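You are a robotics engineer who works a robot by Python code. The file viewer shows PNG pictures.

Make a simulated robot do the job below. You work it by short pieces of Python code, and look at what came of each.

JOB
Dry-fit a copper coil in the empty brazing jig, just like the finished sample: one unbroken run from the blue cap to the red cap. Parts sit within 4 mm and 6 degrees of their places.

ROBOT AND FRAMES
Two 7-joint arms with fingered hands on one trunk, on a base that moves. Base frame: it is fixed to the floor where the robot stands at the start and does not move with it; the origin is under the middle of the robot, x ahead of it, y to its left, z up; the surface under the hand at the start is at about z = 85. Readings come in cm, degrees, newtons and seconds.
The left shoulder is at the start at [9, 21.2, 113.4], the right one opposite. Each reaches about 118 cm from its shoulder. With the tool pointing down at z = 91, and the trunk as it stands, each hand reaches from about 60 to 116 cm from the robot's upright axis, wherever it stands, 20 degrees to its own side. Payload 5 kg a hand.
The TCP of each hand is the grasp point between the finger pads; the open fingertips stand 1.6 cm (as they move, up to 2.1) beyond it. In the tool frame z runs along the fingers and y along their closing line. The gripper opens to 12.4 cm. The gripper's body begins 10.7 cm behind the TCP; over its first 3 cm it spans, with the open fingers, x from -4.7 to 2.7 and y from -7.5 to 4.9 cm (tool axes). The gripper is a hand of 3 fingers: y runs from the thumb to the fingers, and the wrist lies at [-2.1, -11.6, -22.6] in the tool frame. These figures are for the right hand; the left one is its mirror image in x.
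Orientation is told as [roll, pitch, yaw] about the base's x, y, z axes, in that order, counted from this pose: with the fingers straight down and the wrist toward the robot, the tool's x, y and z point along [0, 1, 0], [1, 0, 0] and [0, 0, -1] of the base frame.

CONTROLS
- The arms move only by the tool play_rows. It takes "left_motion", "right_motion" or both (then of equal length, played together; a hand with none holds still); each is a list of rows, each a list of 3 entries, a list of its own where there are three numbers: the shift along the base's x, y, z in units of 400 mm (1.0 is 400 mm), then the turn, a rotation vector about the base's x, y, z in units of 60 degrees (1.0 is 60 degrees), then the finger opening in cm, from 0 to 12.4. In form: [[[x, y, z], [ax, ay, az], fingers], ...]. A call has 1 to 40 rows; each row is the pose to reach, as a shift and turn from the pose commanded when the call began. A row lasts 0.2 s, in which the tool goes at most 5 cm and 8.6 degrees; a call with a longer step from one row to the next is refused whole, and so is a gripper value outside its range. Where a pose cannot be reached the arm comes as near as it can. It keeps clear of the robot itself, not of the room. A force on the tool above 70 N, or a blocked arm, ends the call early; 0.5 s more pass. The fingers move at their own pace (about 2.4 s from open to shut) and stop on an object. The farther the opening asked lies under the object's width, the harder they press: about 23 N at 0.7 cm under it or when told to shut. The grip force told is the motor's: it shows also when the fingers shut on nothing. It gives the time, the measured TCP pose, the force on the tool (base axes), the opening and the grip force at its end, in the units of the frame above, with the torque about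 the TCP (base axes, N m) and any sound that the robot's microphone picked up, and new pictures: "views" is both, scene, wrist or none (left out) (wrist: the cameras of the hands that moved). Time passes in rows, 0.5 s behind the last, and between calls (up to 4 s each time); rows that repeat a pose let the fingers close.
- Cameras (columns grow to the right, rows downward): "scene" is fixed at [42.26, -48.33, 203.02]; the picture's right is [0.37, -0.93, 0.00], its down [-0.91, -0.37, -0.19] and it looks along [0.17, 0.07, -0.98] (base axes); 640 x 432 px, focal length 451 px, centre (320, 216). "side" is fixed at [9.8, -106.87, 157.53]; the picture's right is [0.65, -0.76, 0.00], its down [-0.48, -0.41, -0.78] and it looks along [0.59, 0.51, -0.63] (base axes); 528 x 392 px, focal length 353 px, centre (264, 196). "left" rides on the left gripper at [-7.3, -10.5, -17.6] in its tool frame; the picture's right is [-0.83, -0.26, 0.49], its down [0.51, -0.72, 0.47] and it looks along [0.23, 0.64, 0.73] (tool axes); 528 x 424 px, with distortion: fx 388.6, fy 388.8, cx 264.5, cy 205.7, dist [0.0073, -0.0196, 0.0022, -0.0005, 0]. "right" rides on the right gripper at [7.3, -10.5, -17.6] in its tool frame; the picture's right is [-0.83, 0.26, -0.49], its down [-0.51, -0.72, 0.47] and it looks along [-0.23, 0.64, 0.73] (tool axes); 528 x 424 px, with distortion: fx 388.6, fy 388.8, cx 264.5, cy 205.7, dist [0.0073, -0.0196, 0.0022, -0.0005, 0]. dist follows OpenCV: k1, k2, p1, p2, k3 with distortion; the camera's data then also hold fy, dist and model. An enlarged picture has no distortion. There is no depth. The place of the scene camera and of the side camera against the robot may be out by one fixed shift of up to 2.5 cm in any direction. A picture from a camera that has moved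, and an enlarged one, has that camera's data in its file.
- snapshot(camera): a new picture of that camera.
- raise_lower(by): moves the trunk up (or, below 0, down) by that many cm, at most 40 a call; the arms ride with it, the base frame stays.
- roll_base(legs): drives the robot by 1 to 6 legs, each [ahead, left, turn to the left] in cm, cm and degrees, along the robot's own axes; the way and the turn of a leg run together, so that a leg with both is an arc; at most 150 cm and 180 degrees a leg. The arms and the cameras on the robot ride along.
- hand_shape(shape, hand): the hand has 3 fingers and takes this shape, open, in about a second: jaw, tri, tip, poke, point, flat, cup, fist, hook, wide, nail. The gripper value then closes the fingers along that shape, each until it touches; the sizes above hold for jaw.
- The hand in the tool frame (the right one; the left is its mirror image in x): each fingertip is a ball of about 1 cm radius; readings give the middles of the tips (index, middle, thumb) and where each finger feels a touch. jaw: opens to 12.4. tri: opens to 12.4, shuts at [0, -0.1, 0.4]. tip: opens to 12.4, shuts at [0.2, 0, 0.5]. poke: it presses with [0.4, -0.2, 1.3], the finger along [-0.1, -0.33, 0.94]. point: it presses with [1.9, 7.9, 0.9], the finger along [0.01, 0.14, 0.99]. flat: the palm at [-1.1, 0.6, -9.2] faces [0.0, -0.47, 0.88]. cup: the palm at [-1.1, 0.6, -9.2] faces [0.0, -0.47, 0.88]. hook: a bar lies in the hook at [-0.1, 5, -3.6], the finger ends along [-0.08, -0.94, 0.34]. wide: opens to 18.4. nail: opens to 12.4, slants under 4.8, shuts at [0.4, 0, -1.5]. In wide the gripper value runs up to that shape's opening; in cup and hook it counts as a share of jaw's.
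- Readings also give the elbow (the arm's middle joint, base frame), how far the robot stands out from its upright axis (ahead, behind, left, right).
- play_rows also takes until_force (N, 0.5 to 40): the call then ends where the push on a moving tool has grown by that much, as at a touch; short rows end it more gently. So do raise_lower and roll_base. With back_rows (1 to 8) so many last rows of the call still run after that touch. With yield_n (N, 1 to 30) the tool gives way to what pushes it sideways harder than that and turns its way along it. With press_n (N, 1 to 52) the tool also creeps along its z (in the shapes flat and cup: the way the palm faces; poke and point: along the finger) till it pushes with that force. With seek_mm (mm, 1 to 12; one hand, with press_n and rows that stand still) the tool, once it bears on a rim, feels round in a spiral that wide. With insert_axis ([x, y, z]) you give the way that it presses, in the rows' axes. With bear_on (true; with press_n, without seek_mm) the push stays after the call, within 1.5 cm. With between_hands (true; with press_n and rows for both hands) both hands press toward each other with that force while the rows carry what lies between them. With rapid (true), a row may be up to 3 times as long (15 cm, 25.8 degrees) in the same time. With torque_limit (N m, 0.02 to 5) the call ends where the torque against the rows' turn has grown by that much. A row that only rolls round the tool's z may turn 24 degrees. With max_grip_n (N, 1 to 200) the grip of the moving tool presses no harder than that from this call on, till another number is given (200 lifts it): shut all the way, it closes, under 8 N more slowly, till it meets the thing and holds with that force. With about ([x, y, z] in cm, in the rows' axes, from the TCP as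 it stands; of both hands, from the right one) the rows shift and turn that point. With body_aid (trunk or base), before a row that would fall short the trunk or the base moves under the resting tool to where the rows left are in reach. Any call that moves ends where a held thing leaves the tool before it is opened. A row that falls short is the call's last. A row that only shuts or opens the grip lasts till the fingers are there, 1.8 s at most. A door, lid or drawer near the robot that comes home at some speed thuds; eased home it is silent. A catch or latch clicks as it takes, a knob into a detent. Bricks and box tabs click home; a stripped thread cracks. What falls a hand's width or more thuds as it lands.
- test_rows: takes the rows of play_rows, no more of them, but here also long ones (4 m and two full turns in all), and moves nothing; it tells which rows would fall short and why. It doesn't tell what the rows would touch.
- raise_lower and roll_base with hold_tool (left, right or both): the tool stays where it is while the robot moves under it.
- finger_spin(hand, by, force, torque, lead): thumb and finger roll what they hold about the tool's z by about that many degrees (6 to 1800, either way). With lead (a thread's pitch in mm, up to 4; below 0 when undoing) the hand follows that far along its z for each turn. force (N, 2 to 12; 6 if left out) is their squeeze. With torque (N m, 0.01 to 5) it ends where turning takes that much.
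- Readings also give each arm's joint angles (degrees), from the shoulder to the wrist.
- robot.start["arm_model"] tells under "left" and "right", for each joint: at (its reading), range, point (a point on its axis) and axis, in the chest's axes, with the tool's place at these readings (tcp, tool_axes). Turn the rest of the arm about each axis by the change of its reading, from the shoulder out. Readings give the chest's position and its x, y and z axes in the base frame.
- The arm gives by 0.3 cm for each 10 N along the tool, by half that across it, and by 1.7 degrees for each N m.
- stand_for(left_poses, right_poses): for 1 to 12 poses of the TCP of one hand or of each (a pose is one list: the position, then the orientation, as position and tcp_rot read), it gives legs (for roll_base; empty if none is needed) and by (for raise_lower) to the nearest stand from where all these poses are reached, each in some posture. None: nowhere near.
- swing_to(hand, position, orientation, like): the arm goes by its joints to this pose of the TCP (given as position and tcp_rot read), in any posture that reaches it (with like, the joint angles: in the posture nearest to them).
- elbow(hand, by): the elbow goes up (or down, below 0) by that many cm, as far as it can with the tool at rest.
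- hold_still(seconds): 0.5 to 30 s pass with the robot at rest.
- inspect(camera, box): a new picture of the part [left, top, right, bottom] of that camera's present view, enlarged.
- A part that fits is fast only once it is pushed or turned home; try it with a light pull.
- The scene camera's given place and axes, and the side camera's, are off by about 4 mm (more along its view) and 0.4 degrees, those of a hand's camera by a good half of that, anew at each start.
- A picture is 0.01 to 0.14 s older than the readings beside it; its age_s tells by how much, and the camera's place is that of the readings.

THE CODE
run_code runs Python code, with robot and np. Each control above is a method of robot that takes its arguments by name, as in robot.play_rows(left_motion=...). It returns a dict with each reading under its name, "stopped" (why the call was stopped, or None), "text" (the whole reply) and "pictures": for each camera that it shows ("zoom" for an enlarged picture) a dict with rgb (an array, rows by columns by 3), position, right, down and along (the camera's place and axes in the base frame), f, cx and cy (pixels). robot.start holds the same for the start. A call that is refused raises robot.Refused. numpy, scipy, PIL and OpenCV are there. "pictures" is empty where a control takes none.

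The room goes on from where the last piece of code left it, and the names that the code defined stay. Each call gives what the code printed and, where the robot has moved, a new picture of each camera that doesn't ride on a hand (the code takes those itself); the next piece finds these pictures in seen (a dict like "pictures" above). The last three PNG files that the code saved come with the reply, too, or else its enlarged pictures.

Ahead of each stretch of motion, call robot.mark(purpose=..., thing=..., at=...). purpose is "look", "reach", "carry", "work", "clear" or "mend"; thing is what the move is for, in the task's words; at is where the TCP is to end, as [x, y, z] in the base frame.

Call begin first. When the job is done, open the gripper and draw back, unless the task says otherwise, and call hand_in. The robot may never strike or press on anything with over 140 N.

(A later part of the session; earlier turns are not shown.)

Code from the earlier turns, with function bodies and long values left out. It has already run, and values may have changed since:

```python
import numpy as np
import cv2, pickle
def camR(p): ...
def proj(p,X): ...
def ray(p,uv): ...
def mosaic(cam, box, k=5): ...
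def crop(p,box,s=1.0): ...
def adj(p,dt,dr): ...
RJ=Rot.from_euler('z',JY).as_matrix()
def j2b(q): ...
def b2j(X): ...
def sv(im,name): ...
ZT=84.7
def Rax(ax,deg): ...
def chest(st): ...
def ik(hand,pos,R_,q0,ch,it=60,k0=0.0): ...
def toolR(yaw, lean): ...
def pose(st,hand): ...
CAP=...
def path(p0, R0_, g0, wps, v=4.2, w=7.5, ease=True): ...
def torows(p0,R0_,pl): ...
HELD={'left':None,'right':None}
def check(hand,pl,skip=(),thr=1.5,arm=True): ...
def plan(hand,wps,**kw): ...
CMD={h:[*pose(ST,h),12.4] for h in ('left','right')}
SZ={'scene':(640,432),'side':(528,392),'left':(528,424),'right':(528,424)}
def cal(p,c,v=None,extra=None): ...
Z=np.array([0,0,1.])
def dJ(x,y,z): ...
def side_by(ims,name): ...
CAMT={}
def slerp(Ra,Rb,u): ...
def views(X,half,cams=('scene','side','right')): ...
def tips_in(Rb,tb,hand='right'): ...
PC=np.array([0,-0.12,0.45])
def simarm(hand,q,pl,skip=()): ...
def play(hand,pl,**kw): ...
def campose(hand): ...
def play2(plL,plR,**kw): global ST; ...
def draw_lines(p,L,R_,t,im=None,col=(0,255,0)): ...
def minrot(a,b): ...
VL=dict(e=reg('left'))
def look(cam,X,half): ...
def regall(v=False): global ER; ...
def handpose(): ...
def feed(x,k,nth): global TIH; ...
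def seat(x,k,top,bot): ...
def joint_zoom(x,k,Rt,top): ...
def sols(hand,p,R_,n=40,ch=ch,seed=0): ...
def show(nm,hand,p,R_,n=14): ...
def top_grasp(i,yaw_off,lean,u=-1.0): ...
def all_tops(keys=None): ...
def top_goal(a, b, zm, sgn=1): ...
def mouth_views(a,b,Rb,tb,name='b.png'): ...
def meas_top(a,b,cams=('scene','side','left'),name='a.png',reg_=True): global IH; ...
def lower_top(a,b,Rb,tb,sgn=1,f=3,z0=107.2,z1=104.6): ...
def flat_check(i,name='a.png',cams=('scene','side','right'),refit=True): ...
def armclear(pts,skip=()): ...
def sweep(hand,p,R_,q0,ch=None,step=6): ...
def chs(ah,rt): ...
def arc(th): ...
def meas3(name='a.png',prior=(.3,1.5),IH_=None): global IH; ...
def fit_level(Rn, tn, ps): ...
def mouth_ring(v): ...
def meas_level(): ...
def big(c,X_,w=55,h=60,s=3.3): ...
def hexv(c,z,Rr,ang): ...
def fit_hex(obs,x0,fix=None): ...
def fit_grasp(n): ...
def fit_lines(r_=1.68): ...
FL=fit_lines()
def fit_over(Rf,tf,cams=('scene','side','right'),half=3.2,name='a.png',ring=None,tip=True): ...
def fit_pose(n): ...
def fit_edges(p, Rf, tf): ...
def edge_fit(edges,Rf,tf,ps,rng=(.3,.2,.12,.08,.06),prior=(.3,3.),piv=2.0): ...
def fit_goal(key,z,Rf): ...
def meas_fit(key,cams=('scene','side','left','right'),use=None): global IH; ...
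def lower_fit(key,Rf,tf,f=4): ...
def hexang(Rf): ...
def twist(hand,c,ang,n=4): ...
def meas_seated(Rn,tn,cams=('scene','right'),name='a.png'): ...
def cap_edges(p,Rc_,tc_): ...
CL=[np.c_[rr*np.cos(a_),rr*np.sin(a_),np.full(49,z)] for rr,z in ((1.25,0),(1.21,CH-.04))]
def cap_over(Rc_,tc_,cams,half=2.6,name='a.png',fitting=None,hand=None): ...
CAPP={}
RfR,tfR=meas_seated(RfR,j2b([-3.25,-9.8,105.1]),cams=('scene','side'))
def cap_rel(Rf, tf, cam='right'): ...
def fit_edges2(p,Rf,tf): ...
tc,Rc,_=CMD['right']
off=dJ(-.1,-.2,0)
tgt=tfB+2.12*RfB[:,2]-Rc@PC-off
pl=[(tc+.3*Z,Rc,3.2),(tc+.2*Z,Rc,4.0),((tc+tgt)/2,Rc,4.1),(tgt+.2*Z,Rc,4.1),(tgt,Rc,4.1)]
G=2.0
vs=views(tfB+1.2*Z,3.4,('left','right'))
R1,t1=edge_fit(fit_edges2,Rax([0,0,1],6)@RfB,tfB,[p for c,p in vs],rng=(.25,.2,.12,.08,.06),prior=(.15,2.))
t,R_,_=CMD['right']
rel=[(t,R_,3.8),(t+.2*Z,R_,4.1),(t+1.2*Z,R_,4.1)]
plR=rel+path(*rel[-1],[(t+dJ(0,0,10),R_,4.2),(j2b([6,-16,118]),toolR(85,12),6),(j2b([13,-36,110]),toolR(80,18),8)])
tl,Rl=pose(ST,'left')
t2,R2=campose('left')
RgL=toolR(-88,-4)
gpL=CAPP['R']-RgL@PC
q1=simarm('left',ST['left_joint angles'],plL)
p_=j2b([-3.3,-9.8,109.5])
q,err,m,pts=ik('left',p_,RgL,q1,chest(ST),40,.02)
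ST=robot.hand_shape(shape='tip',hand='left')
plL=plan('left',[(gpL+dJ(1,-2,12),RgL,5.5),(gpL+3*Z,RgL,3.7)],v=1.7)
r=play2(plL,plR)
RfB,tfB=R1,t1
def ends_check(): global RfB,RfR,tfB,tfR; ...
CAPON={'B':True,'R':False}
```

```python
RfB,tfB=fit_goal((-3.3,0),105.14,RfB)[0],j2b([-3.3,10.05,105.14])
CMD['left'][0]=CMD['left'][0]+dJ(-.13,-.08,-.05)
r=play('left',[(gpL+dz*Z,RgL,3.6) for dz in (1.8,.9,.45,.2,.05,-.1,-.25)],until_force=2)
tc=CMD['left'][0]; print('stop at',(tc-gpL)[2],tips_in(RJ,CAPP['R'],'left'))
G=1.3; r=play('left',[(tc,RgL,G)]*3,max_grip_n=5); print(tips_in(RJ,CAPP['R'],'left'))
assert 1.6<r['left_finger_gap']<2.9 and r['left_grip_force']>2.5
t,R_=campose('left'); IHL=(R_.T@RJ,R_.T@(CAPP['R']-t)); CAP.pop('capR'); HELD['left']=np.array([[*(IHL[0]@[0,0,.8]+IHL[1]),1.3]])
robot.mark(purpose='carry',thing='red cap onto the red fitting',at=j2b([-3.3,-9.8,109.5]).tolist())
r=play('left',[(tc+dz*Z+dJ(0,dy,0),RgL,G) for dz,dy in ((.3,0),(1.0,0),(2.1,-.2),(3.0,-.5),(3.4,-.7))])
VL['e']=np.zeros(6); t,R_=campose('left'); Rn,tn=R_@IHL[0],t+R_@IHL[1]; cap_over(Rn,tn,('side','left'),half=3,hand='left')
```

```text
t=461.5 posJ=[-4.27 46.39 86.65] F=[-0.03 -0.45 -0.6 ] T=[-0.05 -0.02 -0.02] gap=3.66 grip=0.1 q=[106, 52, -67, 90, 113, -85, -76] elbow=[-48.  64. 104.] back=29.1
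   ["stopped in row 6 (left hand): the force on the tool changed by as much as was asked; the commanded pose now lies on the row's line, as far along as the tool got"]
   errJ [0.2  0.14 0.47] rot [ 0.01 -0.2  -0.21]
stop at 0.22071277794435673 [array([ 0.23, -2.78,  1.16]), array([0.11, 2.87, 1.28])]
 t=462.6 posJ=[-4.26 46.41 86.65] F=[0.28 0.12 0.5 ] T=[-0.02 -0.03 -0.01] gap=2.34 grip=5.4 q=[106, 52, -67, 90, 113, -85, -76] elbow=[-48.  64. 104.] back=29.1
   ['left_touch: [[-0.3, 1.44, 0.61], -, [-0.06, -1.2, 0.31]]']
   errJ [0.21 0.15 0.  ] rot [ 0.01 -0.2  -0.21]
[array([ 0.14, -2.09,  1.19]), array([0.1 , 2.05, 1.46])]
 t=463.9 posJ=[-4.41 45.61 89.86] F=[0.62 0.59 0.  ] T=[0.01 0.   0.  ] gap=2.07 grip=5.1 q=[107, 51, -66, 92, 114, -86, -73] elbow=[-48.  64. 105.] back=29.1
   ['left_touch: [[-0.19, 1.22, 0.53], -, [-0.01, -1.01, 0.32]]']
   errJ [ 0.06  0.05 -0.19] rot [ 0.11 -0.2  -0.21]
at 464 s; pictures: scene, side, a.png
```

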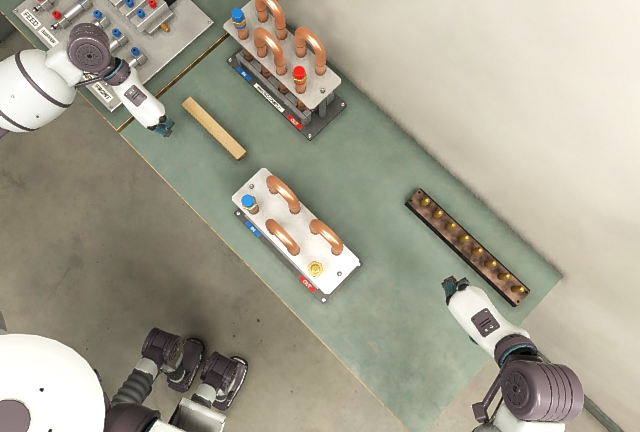

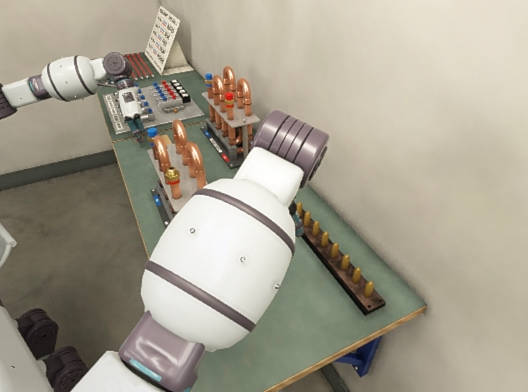

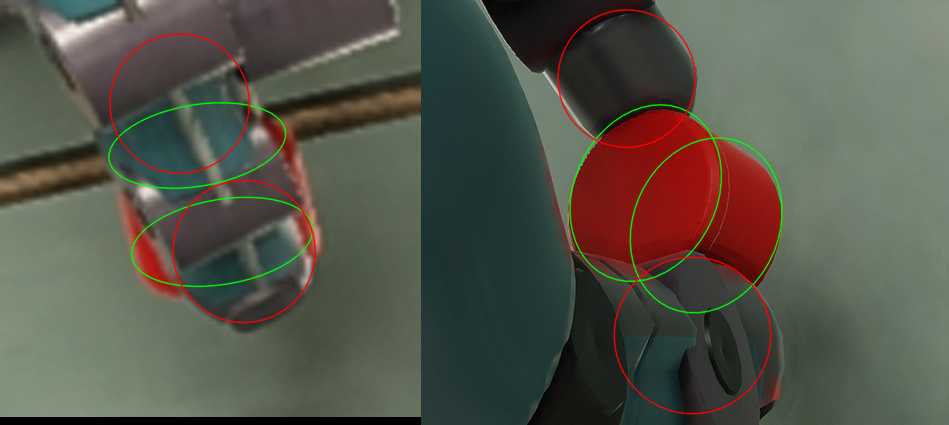

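```python
Rc_,tc_=edge_fit(cap_edges,Rn,tn,[look('left',tn+.8*Z,2.6)],prior=(.08,.4),piv=1.3); IHL=(R_.T@Rc_,R_.T@(tc_-t))
stubR=tfR+4.05*RfR[:,2]; tc,Rc,_=CMD['left']
Rh=minrot(Rc_[:,2],Z)@Rc; ph=stubR+.85*Z-Rh@IHL[1]; print(b2j(ph),Rh[:,1]@RJ,Rh[:,2]@RJ)
pl=plan('left',[(j2b([-3,36,105]),Rh,G),(j2b([-2,19,118.5]),Rh,G),(j2b([-3,-8,119]),Rh,G),(ph+3*Z,Rh,G)],v=3.4)+[(ph+1.5*Z,Rh,G),(ph+.45*Z,Rh,G),(ph,Rh,G)]
w=check('left',pl,thr=2.0); simarm('left',ST['left_joint angles'],pl); tr=robot.test_rows(left_motion=torows(tc,Rc,pl))['text']; assert 'every row is in reach' in tr,tr
assert all(v[0]>1.2 for n,v in w.items() if n!='fitR')
r=play('left',pl)
def lefthand():
    p=robot.snapshot(camera='left')['pictures']['left']; p=adj(p,VL['e'][:3],np.radians(VL['e'][3:])); R_=camR(p).T@CAMT['left'][0].T
    return np.array(p['position'])-R_@CAMT['left'][1],R_
regall(True); t,R_=lefthand(); Rn,tn=R_@IHL[0],t+R_@IHL[1]; print(b2j(tn),b2j(stubR))
cap_over(Rn,tn,('scene','side','left','right'),half=3,fitting=(RfR,tfR))
```

```text
edge fit pts [42] med 0.008 shift [ 0.07  0.06 -0.05] rot [ 0.07 -0.14 -0.  ]
[ -3.19  -9.79 111.61] [ 0.03 -1.    0.  ] [ 0.07 -0.   -1.  ]
 rows 26 near: {'fitR': (0.2, 'row25', 'held')} joint margin 25 q [129.   6. -68.  98. 105. -74. -17.]
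  arm clearance (np.float64(11.7), 'fitB', 25) margin 25 q [129.   6. -68.  98. 105. -74. -17.] elbow [-19.  40. 118.]
 t=465.2 posJ=[-3.84 41.91 96.32] F=[ 0.57  0.46 -0.2 ] T=[-0.05  0.01  0.01] gap=1.59 grip=4.5 q=[112, 49, -65, 94, 116, -88, -66] elbow=[-45.  64. 107.] back=29.0
   ['stopped in row 5 (left hand): the held thing left the tool; the commanded pose is now the measured one']
   errJ [ -0.65  51.7  -15.29] rot [ 0.09 -0.43 -0.21]
Traceback (most recent call last):
  File "code198", line 7, in <module>
    r=play('left',pl)
  File "code43", line 5, in play
    if r['stopped'] and not ('until_force' in kw and 'as much as was asked' in r['stopped']) and 'press_n' not in kw: raise RuntimeError('unexpected stop')
                                                                                                                      ^^^^^^^^^^^^^^^^^^^^^^^^^^^^^^^^^^^^^
RuntimeError: unexpected stop
at 465 s; pictures: scene, side, 3160_zoom.png
```

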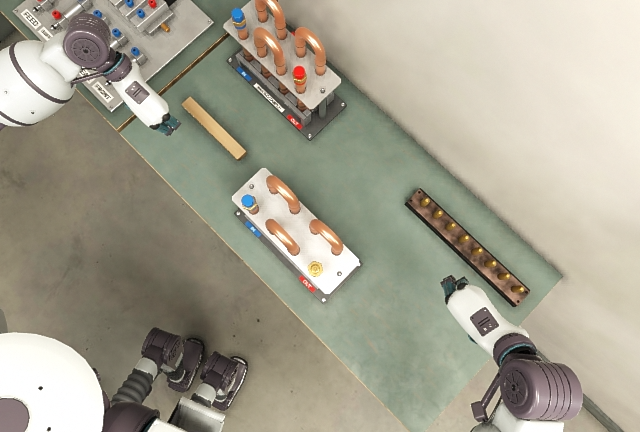

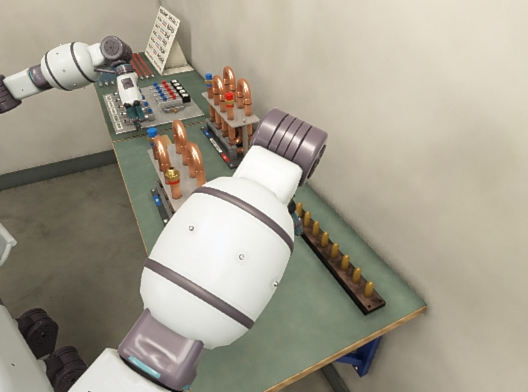

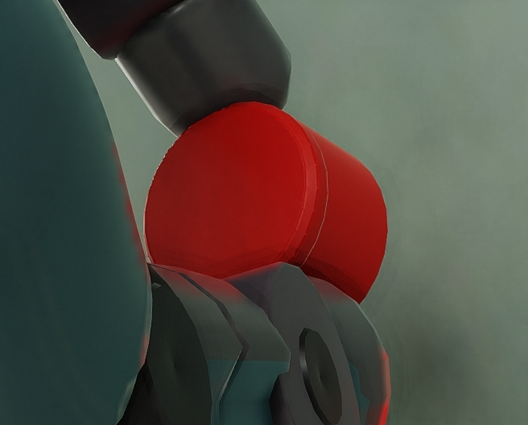

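```python
print(ST['text'])
pp=[robot.snapshot(camera=c)['pictures'][c] for c in ('left','right')]
side_by([p['rgb'] for p in pp],'a.png')
side_by([look('scene',j2b([-4,43,85]),18)['rgb'],look('side',j2b([-4,43,88]),16)['rgb']],'b.png')
```

```text
time: 465.2
left_position: [67.6, 1.15, 96.32]
left_tcp_rot: [4.2, -0.1, -111.2]
left_ft_force: [0.7, 0.2, -0.2]
left_ft_torque: [-0.04, 0.03, 0.01]
left_finger_gap: 1.59
left_grip_force: 4.5
left_shape: tip
left_fingertips: [[-0.21, 1.48, 0.42], [1.26, -0.4, -5.85], [0.01, -1.68, 0.27]]
left_joint angles: [112.1, 49.2, -65.1, 93.8, 115.8, -87.9, -66.3]
left_elbow: [38.7, 37.73, 107.07]
right_position: [52.95, -76.99, 109.95]
right_tcp_rot: [-17.9, 0.1, 57.0]
right_ft_force: [-0.1, 0.9, -0.1]
right_ft_torque: [-0.06, 0.02, -0.01]
right_finger_gap: 7.75
right_grip_force: 0.0
right_shape: tip
right_fingertips: [[0.0, 4.9, 0.52], [-1.3, -0.47, -5.67], [-0.09, -5.1, 0.3]]
right_joint angles: [128.6, 96.9, -69.8, 104.4, 113.1, -77.1, -52.6]
right_elbow: [2.25, -86.64, 113.91]
left joints allow a turn about the tool's z of: [120.0, -220.0]
trunk travel left (down, up): [-31.7, 24.7]
robot x, y, heading: [-4.06, -17.8, 0.0]
stands out: [82.6, 29.0, 64.7, 79.2]
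chest position: [3.23, -17.53, 113.94]
chest axes: [[0.8277, -0.0021, -0.5612], [0.0014, 1.0, -0.0017], [0.5612, 0.0007, 0.8277]]
stops so far: 2
stopped in row 5 (left hand): the held thing left the tool; the commanded pose is now the measured one
at 466 s; pictures: a.png, b.png
```

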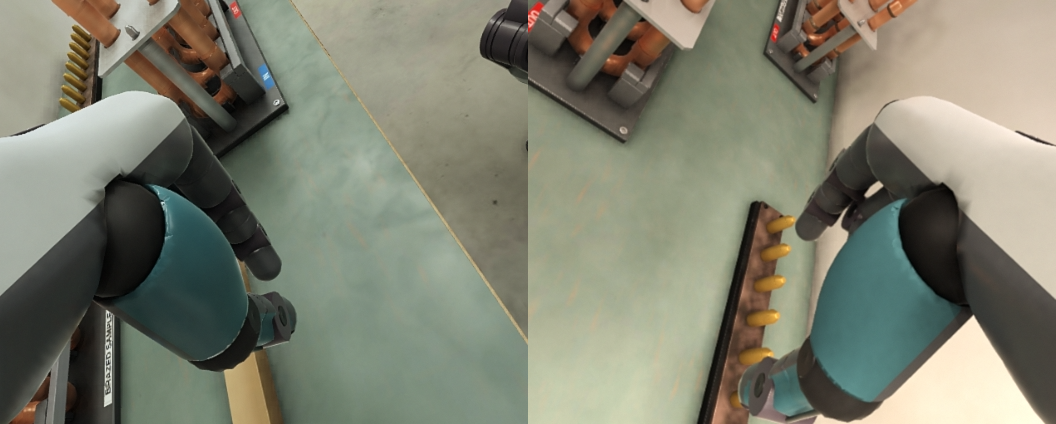

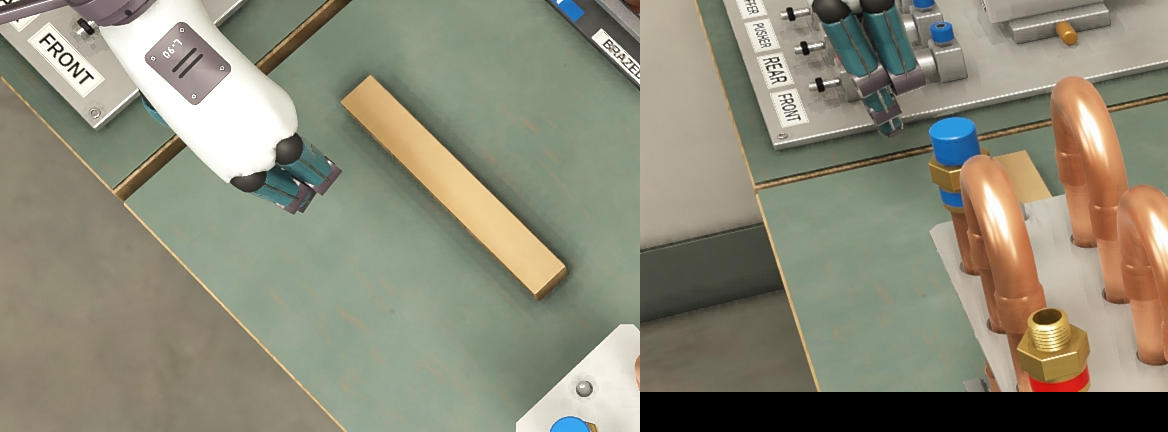

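```python
def reds(p,minpx=4):
    f=p['rgb'].astype(int); m=((f[...,0]>70)&(f[...,0]>2.6*f[...,1])&(f[...,0]>2.6*f[...,2])&(f[...,1]-f[...,2]<18)).astype(np.uint8)
    n,lab,st,cen=cv2.connectedComponentsWithStats(m); return [(np.round(cen[i]).astype(int).tolist(),int(st[i,4])) for i in range(1,n) if st[i,4]>=minpx]
for c in ('scene','side','left','right'):
    p=robot.snapshot(camera=c)['pictures'][c]; print(c,reds(p,3))
    if c in('scene','side'): sv(cv2.resize(p['rgb'],None,fx=2,fy=2,interpolation=cv2.INTER_CUBIC),{'scene':'a.png','side':'b.png'}[c])
print('start scene',reds(robot.start['pictures']['scene'],3)); print('start side',reds(robot.start['pictures']['side'],3))
```

```text
scene [([152, 3], 43), ([56, 15], 45), ([299, 72], 98), ([289, 117], 14), ([298, 126], 19), ([302, 278], 11), ([311, 288], 15)]
side [([169, 90], 33), ([229, 96], 29), ([226, 159], 5)]
left [([232, 5], 4), ([236, 15], 7)]
right [([8, 8], 73), ([248, 27], 17), ([1, 29], 10), ([245, 38], 19)]
start scene [([76, 34], 10), ([93, 55], 3), ([299, 72], 97), ([112, 71], 35), ([289, 117], 14), ([165, 128], 73), ([298, 126], 19)]
start side [([229, 96], 29), ([140, 144], 28), ([226, 159], 5), ([172, 237], 9), ([175, 246], 12)]
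at 466 s; pictures: a.png, b.png
```

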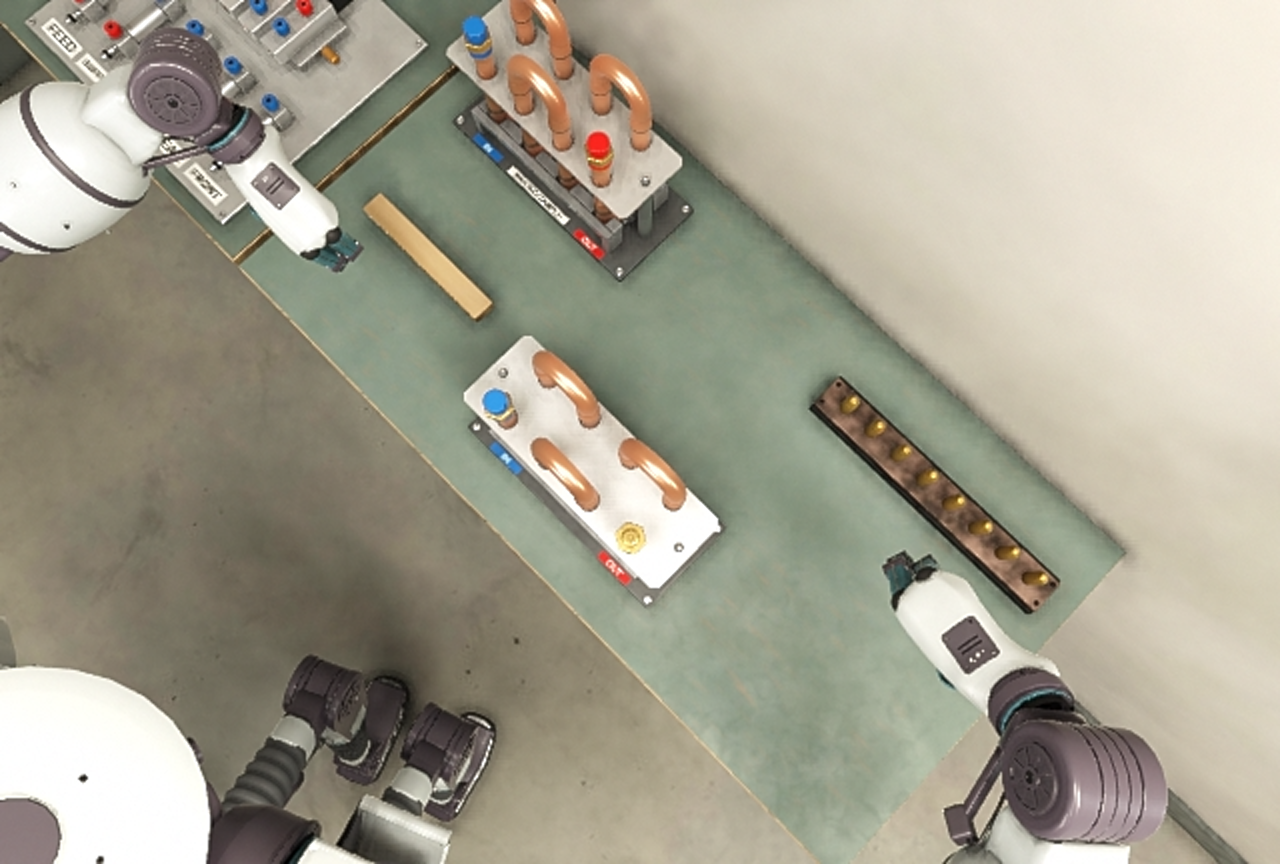

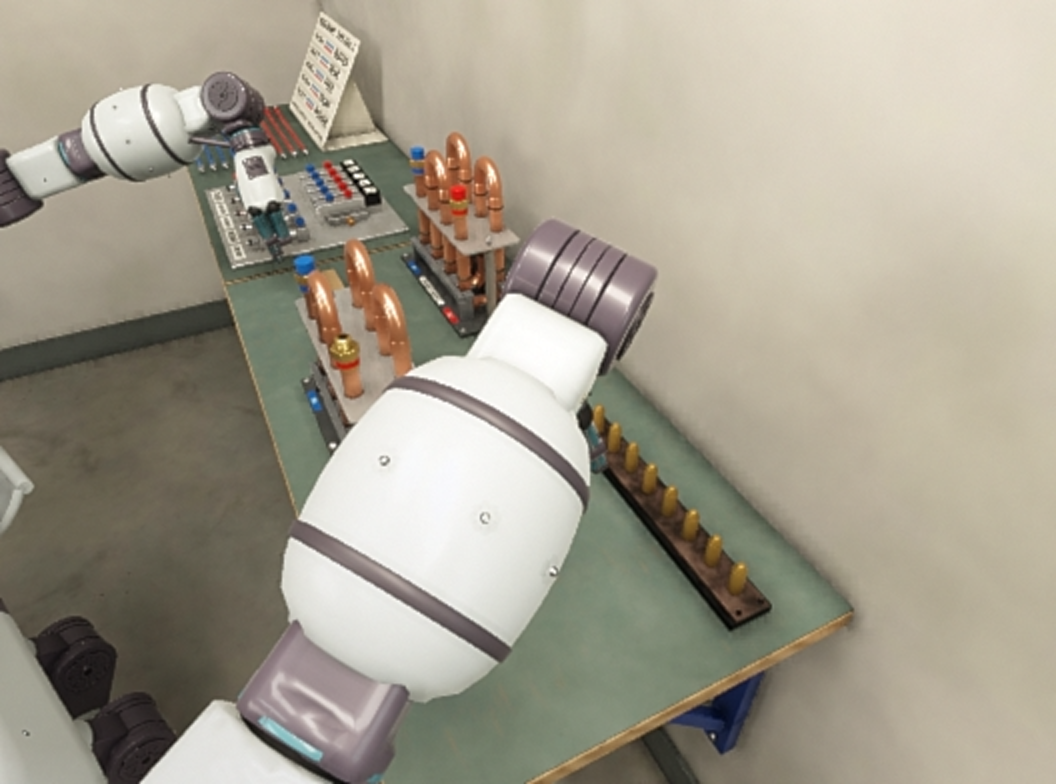

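```python
r=robot.hold_still(seconds=1); print({k:v for k,v in r.items() if 'sound' in k.lower() or 'heard' in k.lower()}); print([l for l in r['text'].split('\n') if not l.startswith(('left_','right_'))])
ms=mosaic('side',[90,50,220,150],6); sv(ms['rgb'],'a.png')
mc=mosaic('scene',[0,0,220,150],5); sv(mc['rgb'],'b.png')
```

```text
{}
['time: 466.8', 'trunk travel left (down, up): [-31.7, 24.7]', 'robot x, y, heading: [-4.06, -17.81, 0.0]', 'stands out: [82.6, 29.1, 64.5, 79.4]', 'chest position: [3.15, -17.68, 113.86]', 'chest axes: [[0.8279, -0.0012, -0.5608], [0.0014, 1.0, 0.0], [0.5608, -0.0008, 0.8279]]', 'stops so far: 2']
at 467 s; pictures: scene, side, a.png, b.png
```

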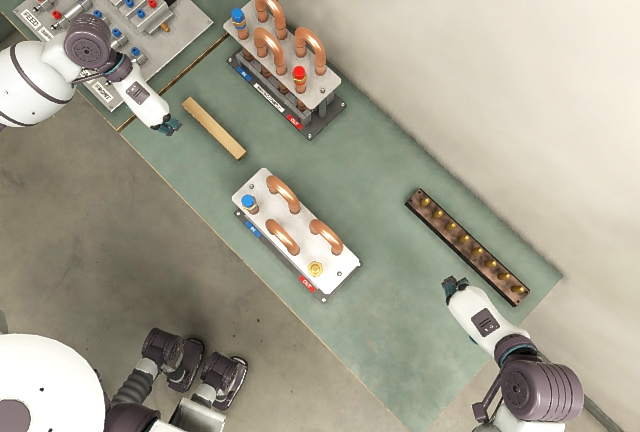

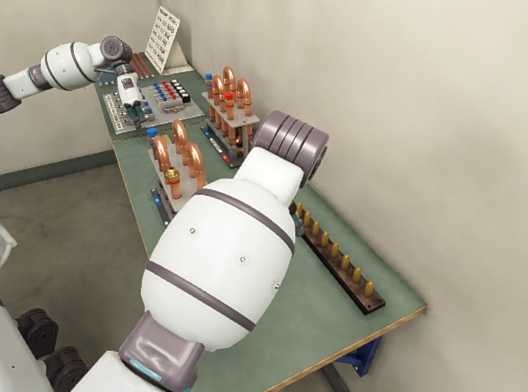

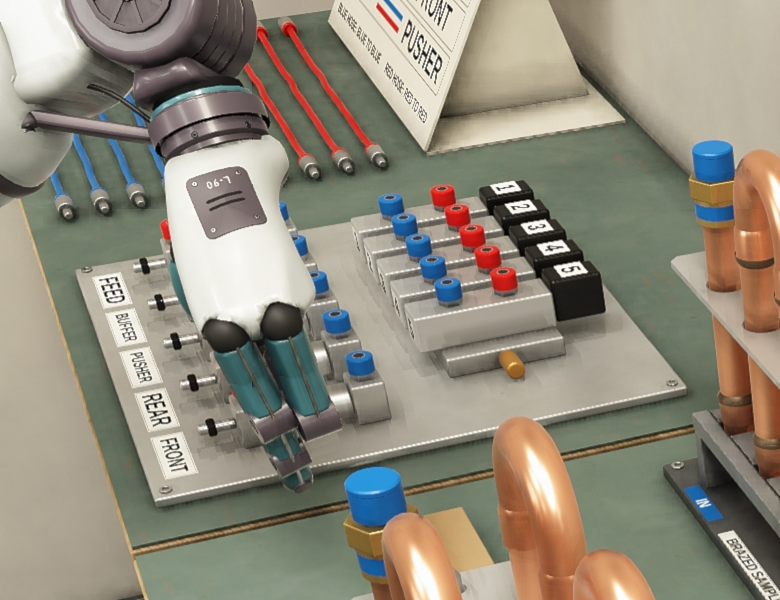

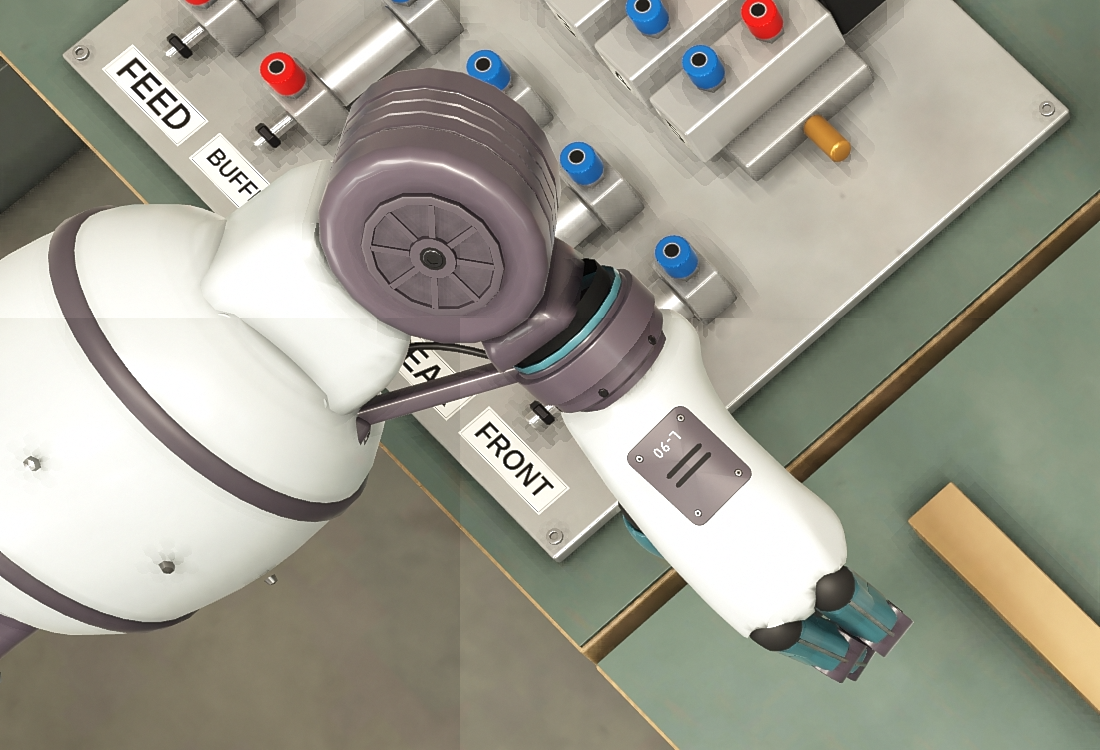

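```python
def reds2(p,minpx=12):
    f=p['rgb'].astype(int); m=((f[...,0]>45)&(f[...,0]>2.3*f[...,1])&(f[...,0]>2.3*f[...,2])&(f[...,1]-f[...,2]<12)).astype(np.uint8)
    n,lab,st,cen=cv2.connectedComponentsWithStats(cv2.morphologyEx(m,cv2.MORPH_CLOSE,np.ones((5,5),np.uint8))); return [(cen[i],int(st[i,4])) for i in range(1,n) if st[i,4]>=minpx]
MS={}
for c in ('scene','side','left','right'):
    W_,H_=SZ[c]; m=mosaic(c,[0,0,W_,H_],3); MS[c]=m; pc=cal(m,c); out=[]
    for uv,n in reds2(m):
        o,d=ray(pc,uv); X_=o+d*((ZT+1-o[2])/d[2]) if d[2]<0 else o; out.append((np.round(uv).astype(int).tolist(),n,np.round(b2j(X_)[:2]).astype(int).tolist()))
    print(c,out)
sv(MS['scene']['rgb'],'a.png'); sv(MS['side']['rgb'],'b.png'); sv(MS['left']['rgb'],'c.png')
```

```text
scene [([118, 1], 26, [-4, 100]), ([457, 11], 366, [18, 77]), ([170, 45], 398, [-4, 93]), ([897, 213], 818, [33, 33]), ([895, 252], 16, [30, 30]), ([884, 366], 625, [21, 23]), ([921, 851], 623, [-7, -10])]
side [([416, 168], 52, [16, 155]), ([401, 168], 46, [13, 156]), ([414, 190], 36, [13, 142]), ([409, 210], 59, [10, 131]), ([446, 211], 46, [16, 127]), ([507, 270], 572, [19, 94]), ([352, 265], 18, [-4, 108]), ([687, 289], 410, [43, 73]), ([690, 318], 107, [39, 63]), ([670, 465], 64, [21, 25]), ([680, 478], 94, [21, 22]), ([522, 547], 212, [1, 17])]
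left [([703, 34], 651, [-6, -10])]
right [([19, 45], 1643, [-7, -9]), ([738, 103], 711, [22, 23])]
at 467 s; pictures: a.png, b.png, c.png
```

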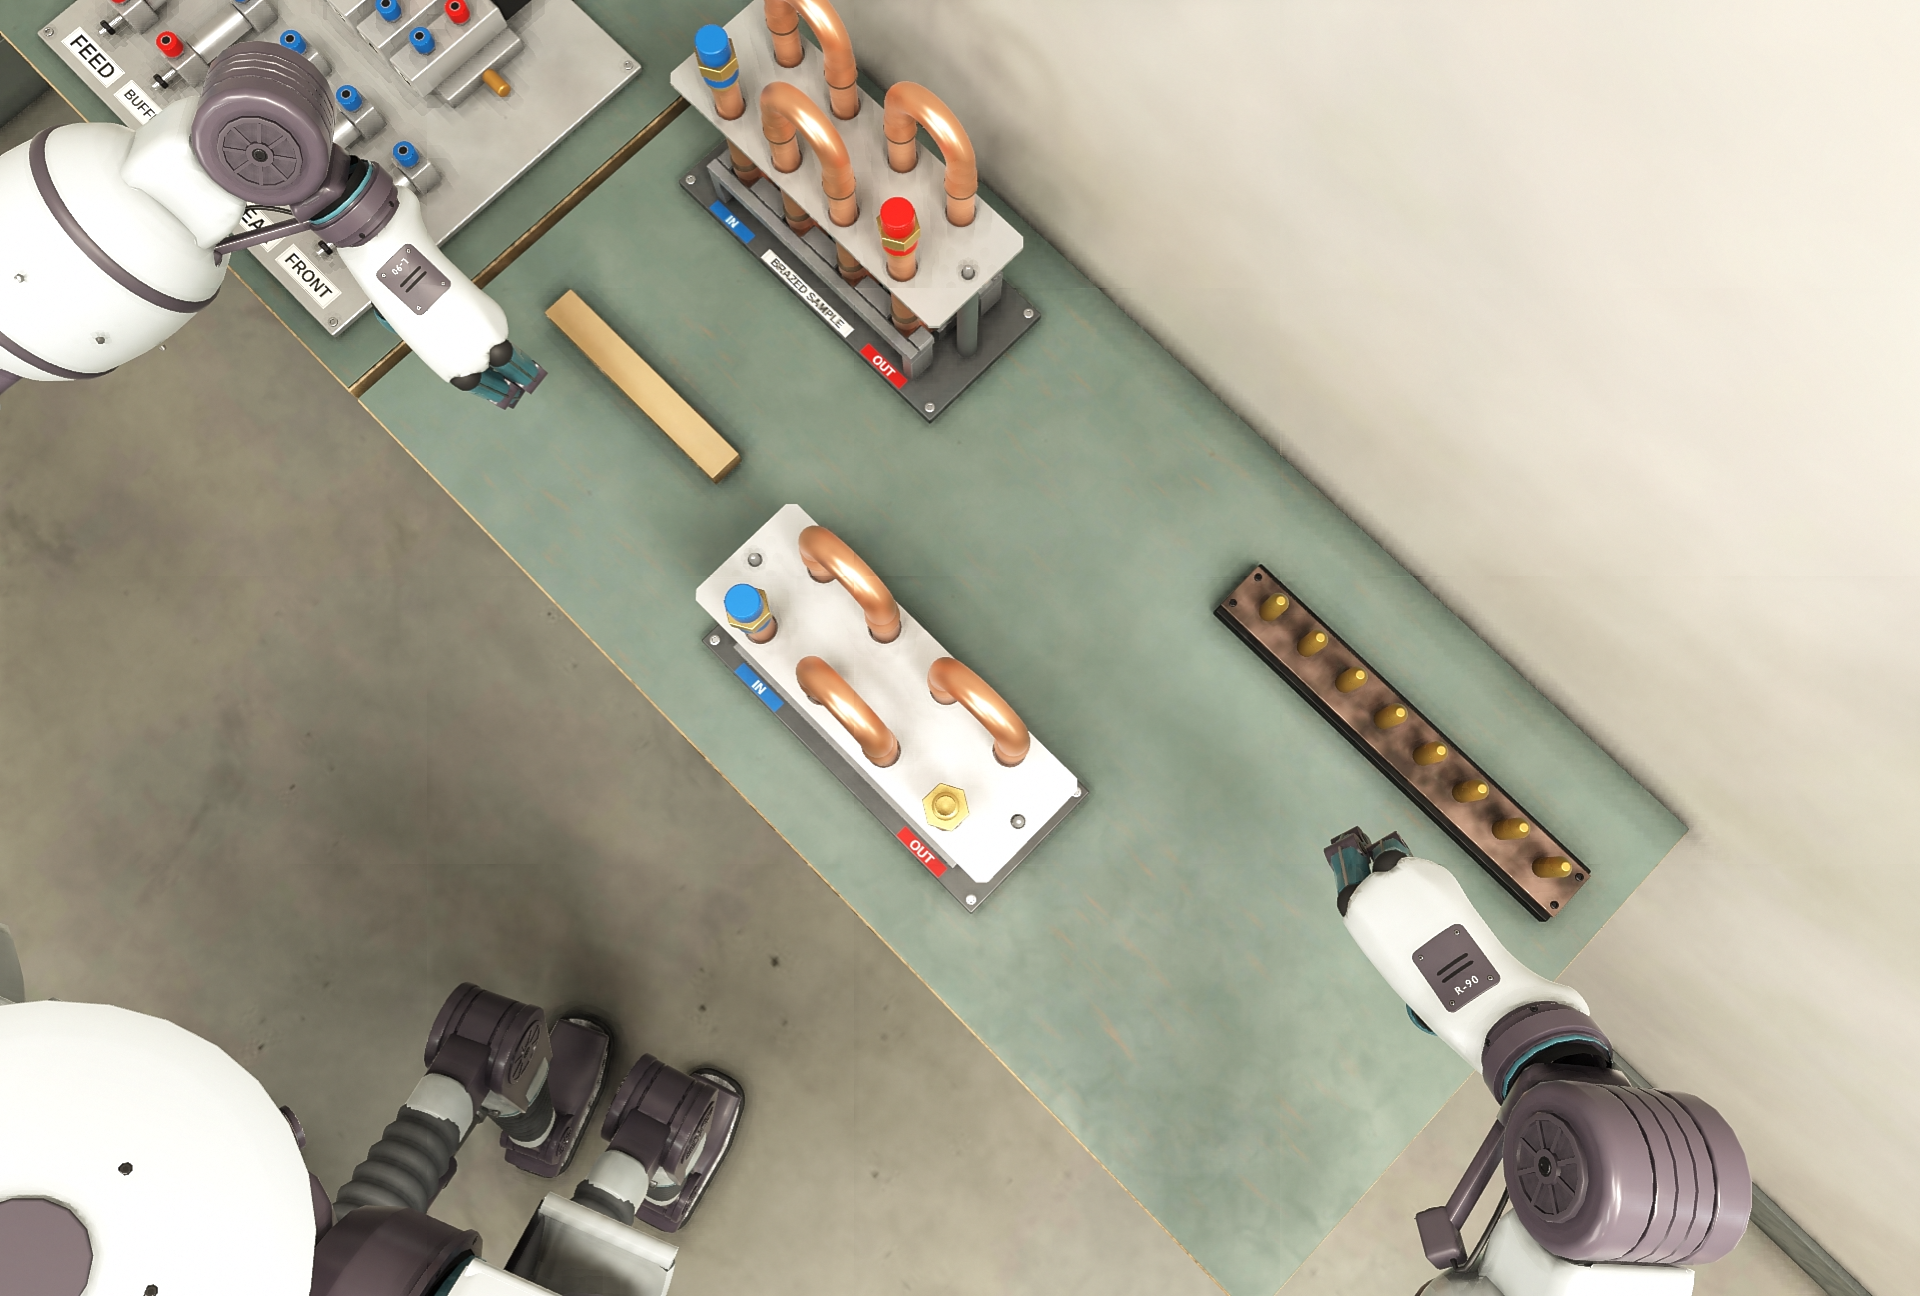

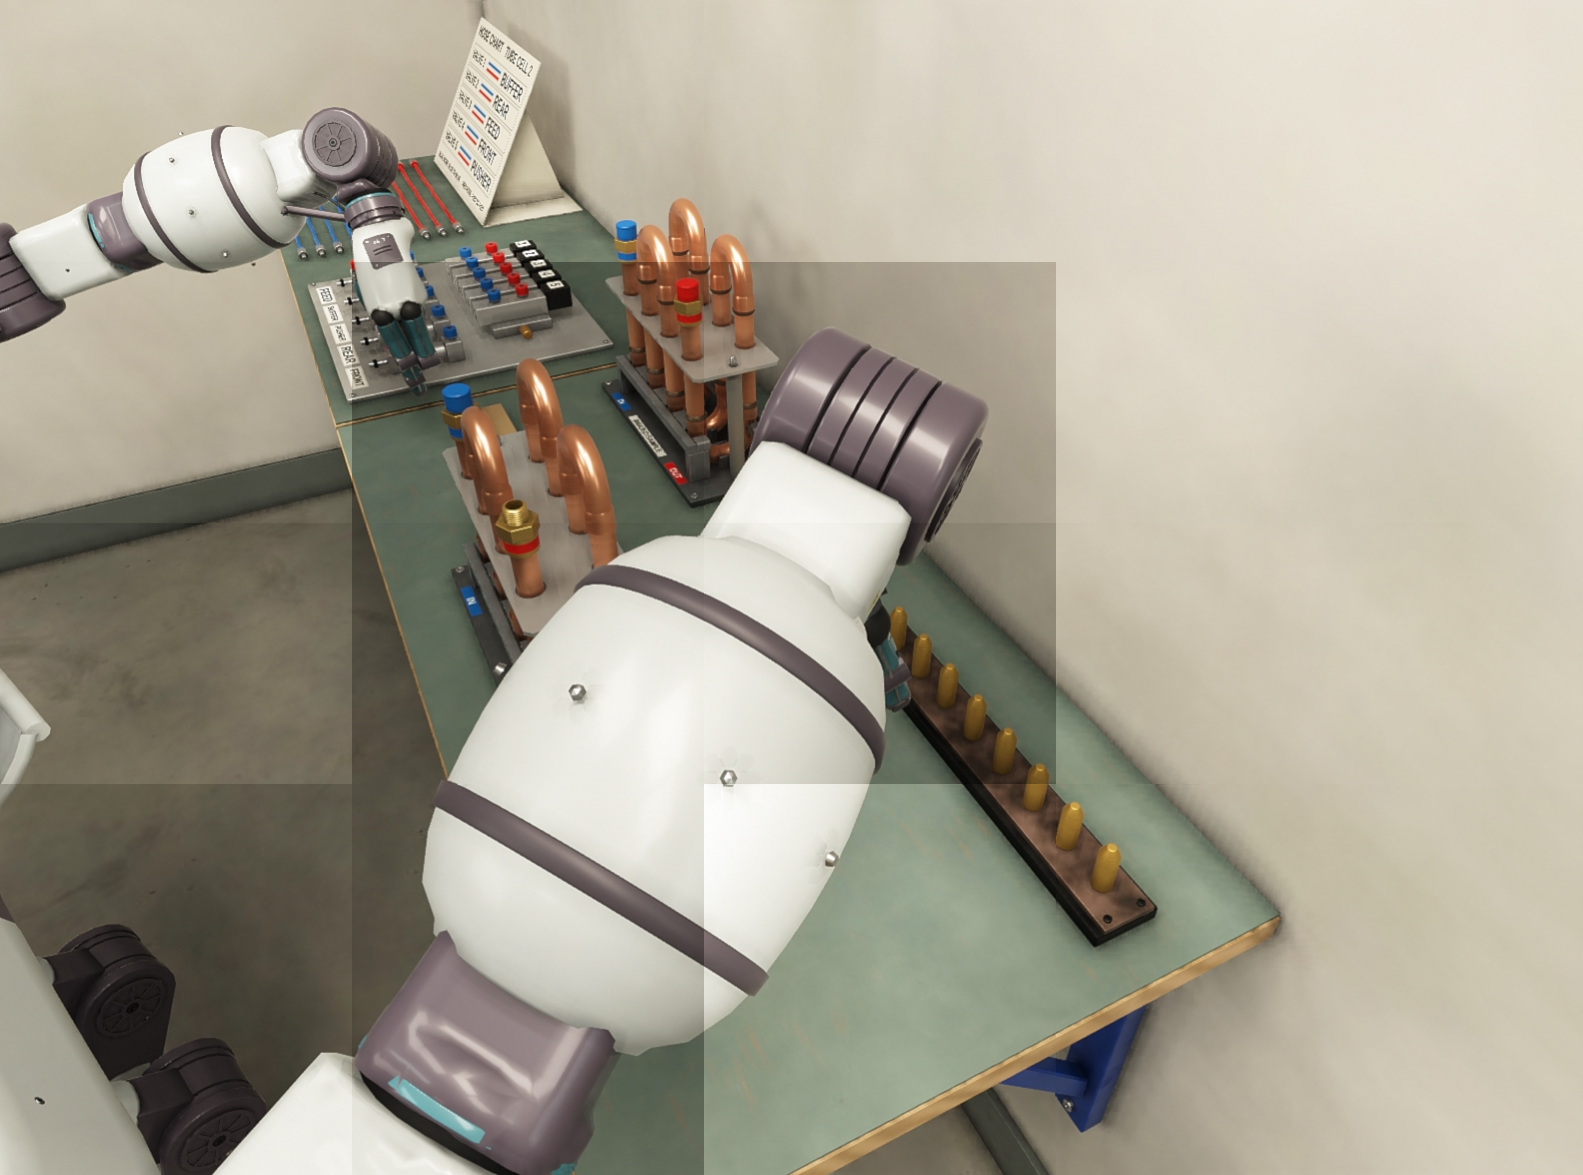

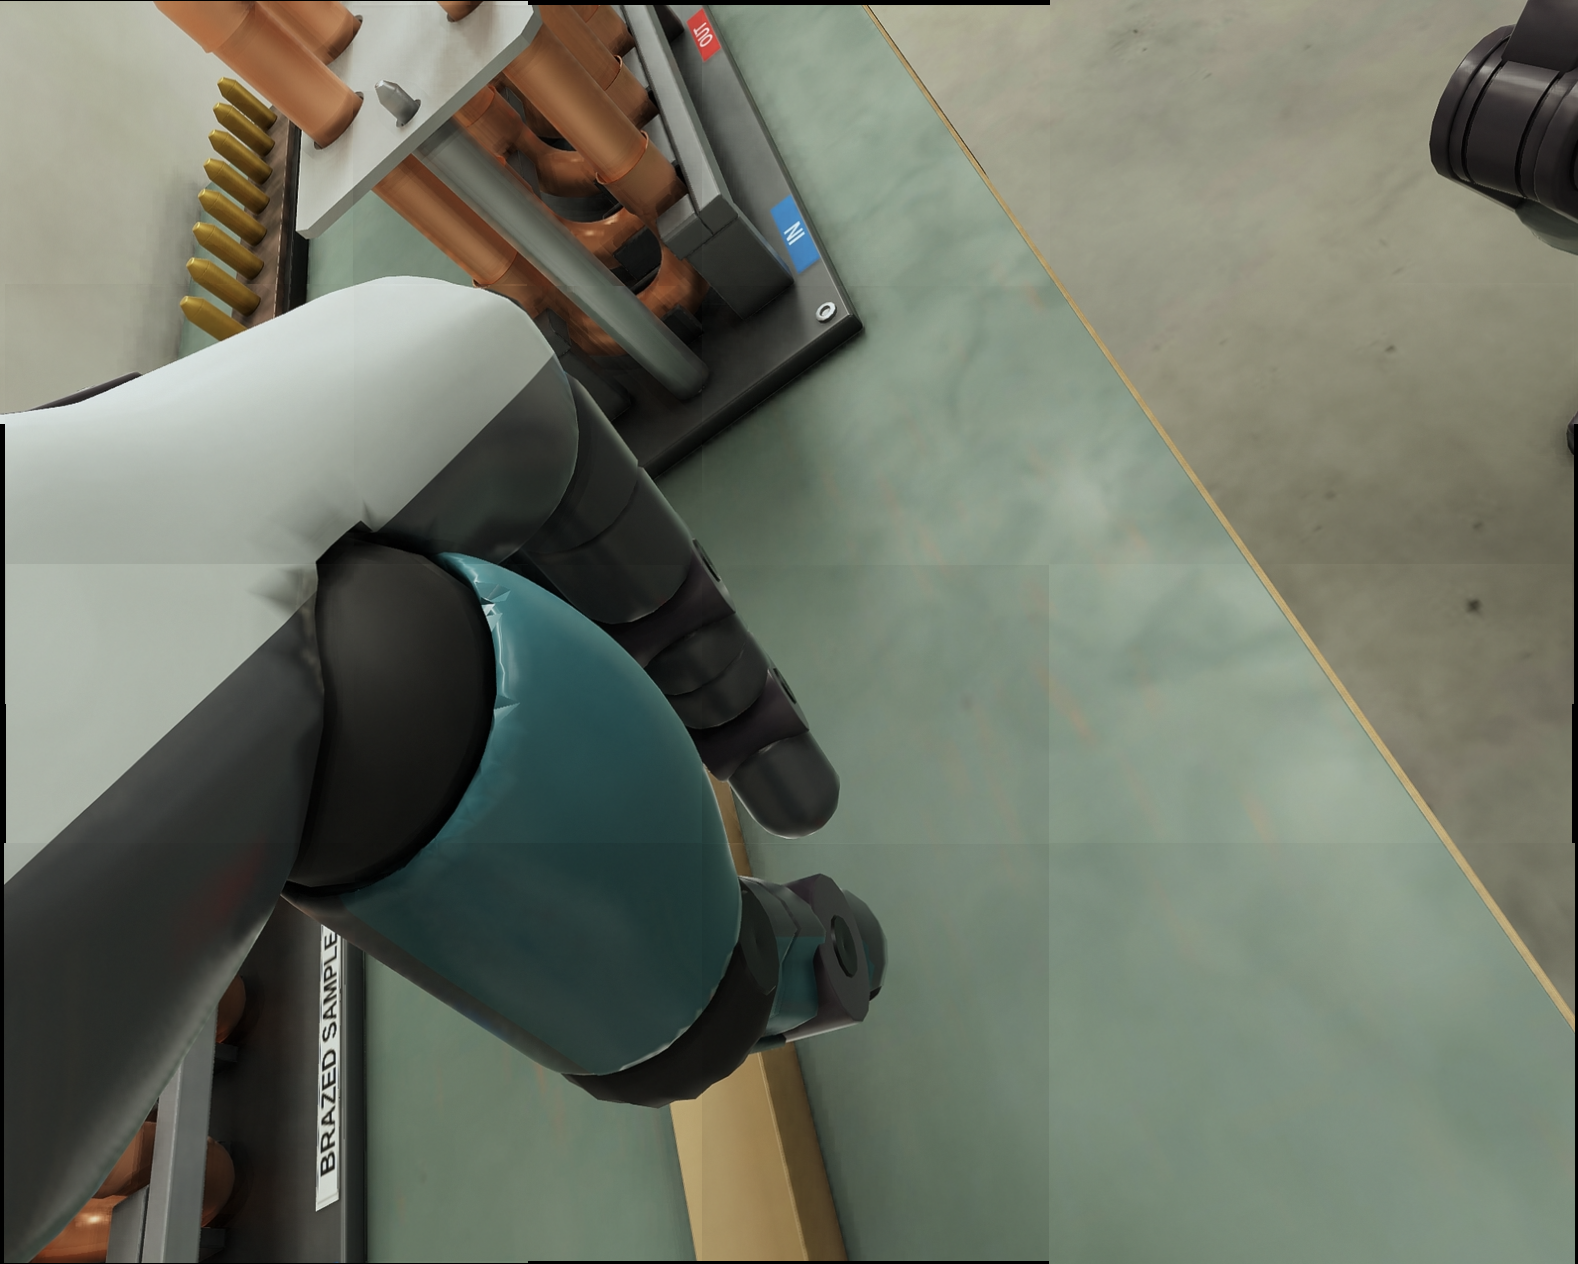

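```python
HELD['left']=None; tc,Rc,_=CMD['left']; G=1.3
pl=plan('left',[(j2b([-1,40,96]),toolR(-15,-4),G)],v=1.0,w=6)
check('left',pl,thr=2.5); simarm('left',ST['left_joint angles'],pl); tr=robot.test_rows(left_motion=torows(tc,Rc,pl))['text']; assert 'every row is in reach' in tr,tr
robot.mark(purpose='mend',thing='find the red cap',at=pl[-1][0].tolist())
r=play('left',pl)
t,R_=pose(ST,'left'); side_by([look('side',t+5*Z,10)['rgb'],look('scene',t+3*Z,12)['rgb'],robot.snapshot(camera='left')['pictures']['left']['rgb']],'a.png')
```

```text
rows 14 near: {} joint margin 28 q [115.  55. -71. 114.  73. -69.  20.]
  arm clearance (np.float64(21.6), 'table', 0) margin 28 q [115.  55. -71. 114.  73. -69.  20.] elbow [-49.  66. 109.]
 t=469.9 posJ=[-0.89 39.81 95.95] F=[-0.28 -0.12 -0.1 ] T=[ 0.01 -0.04  0.05] gap=1.31 grip=0.0 q=[115, 55, -71, 114, 74, -69, 20] elbow=[-49.  66. 109.] back=29.1
   errJ [ 0.11 -0.19 -0.05] rot [-0.28  0.49  0.09]
at 470 s; pictures: scene, side, a.png
```

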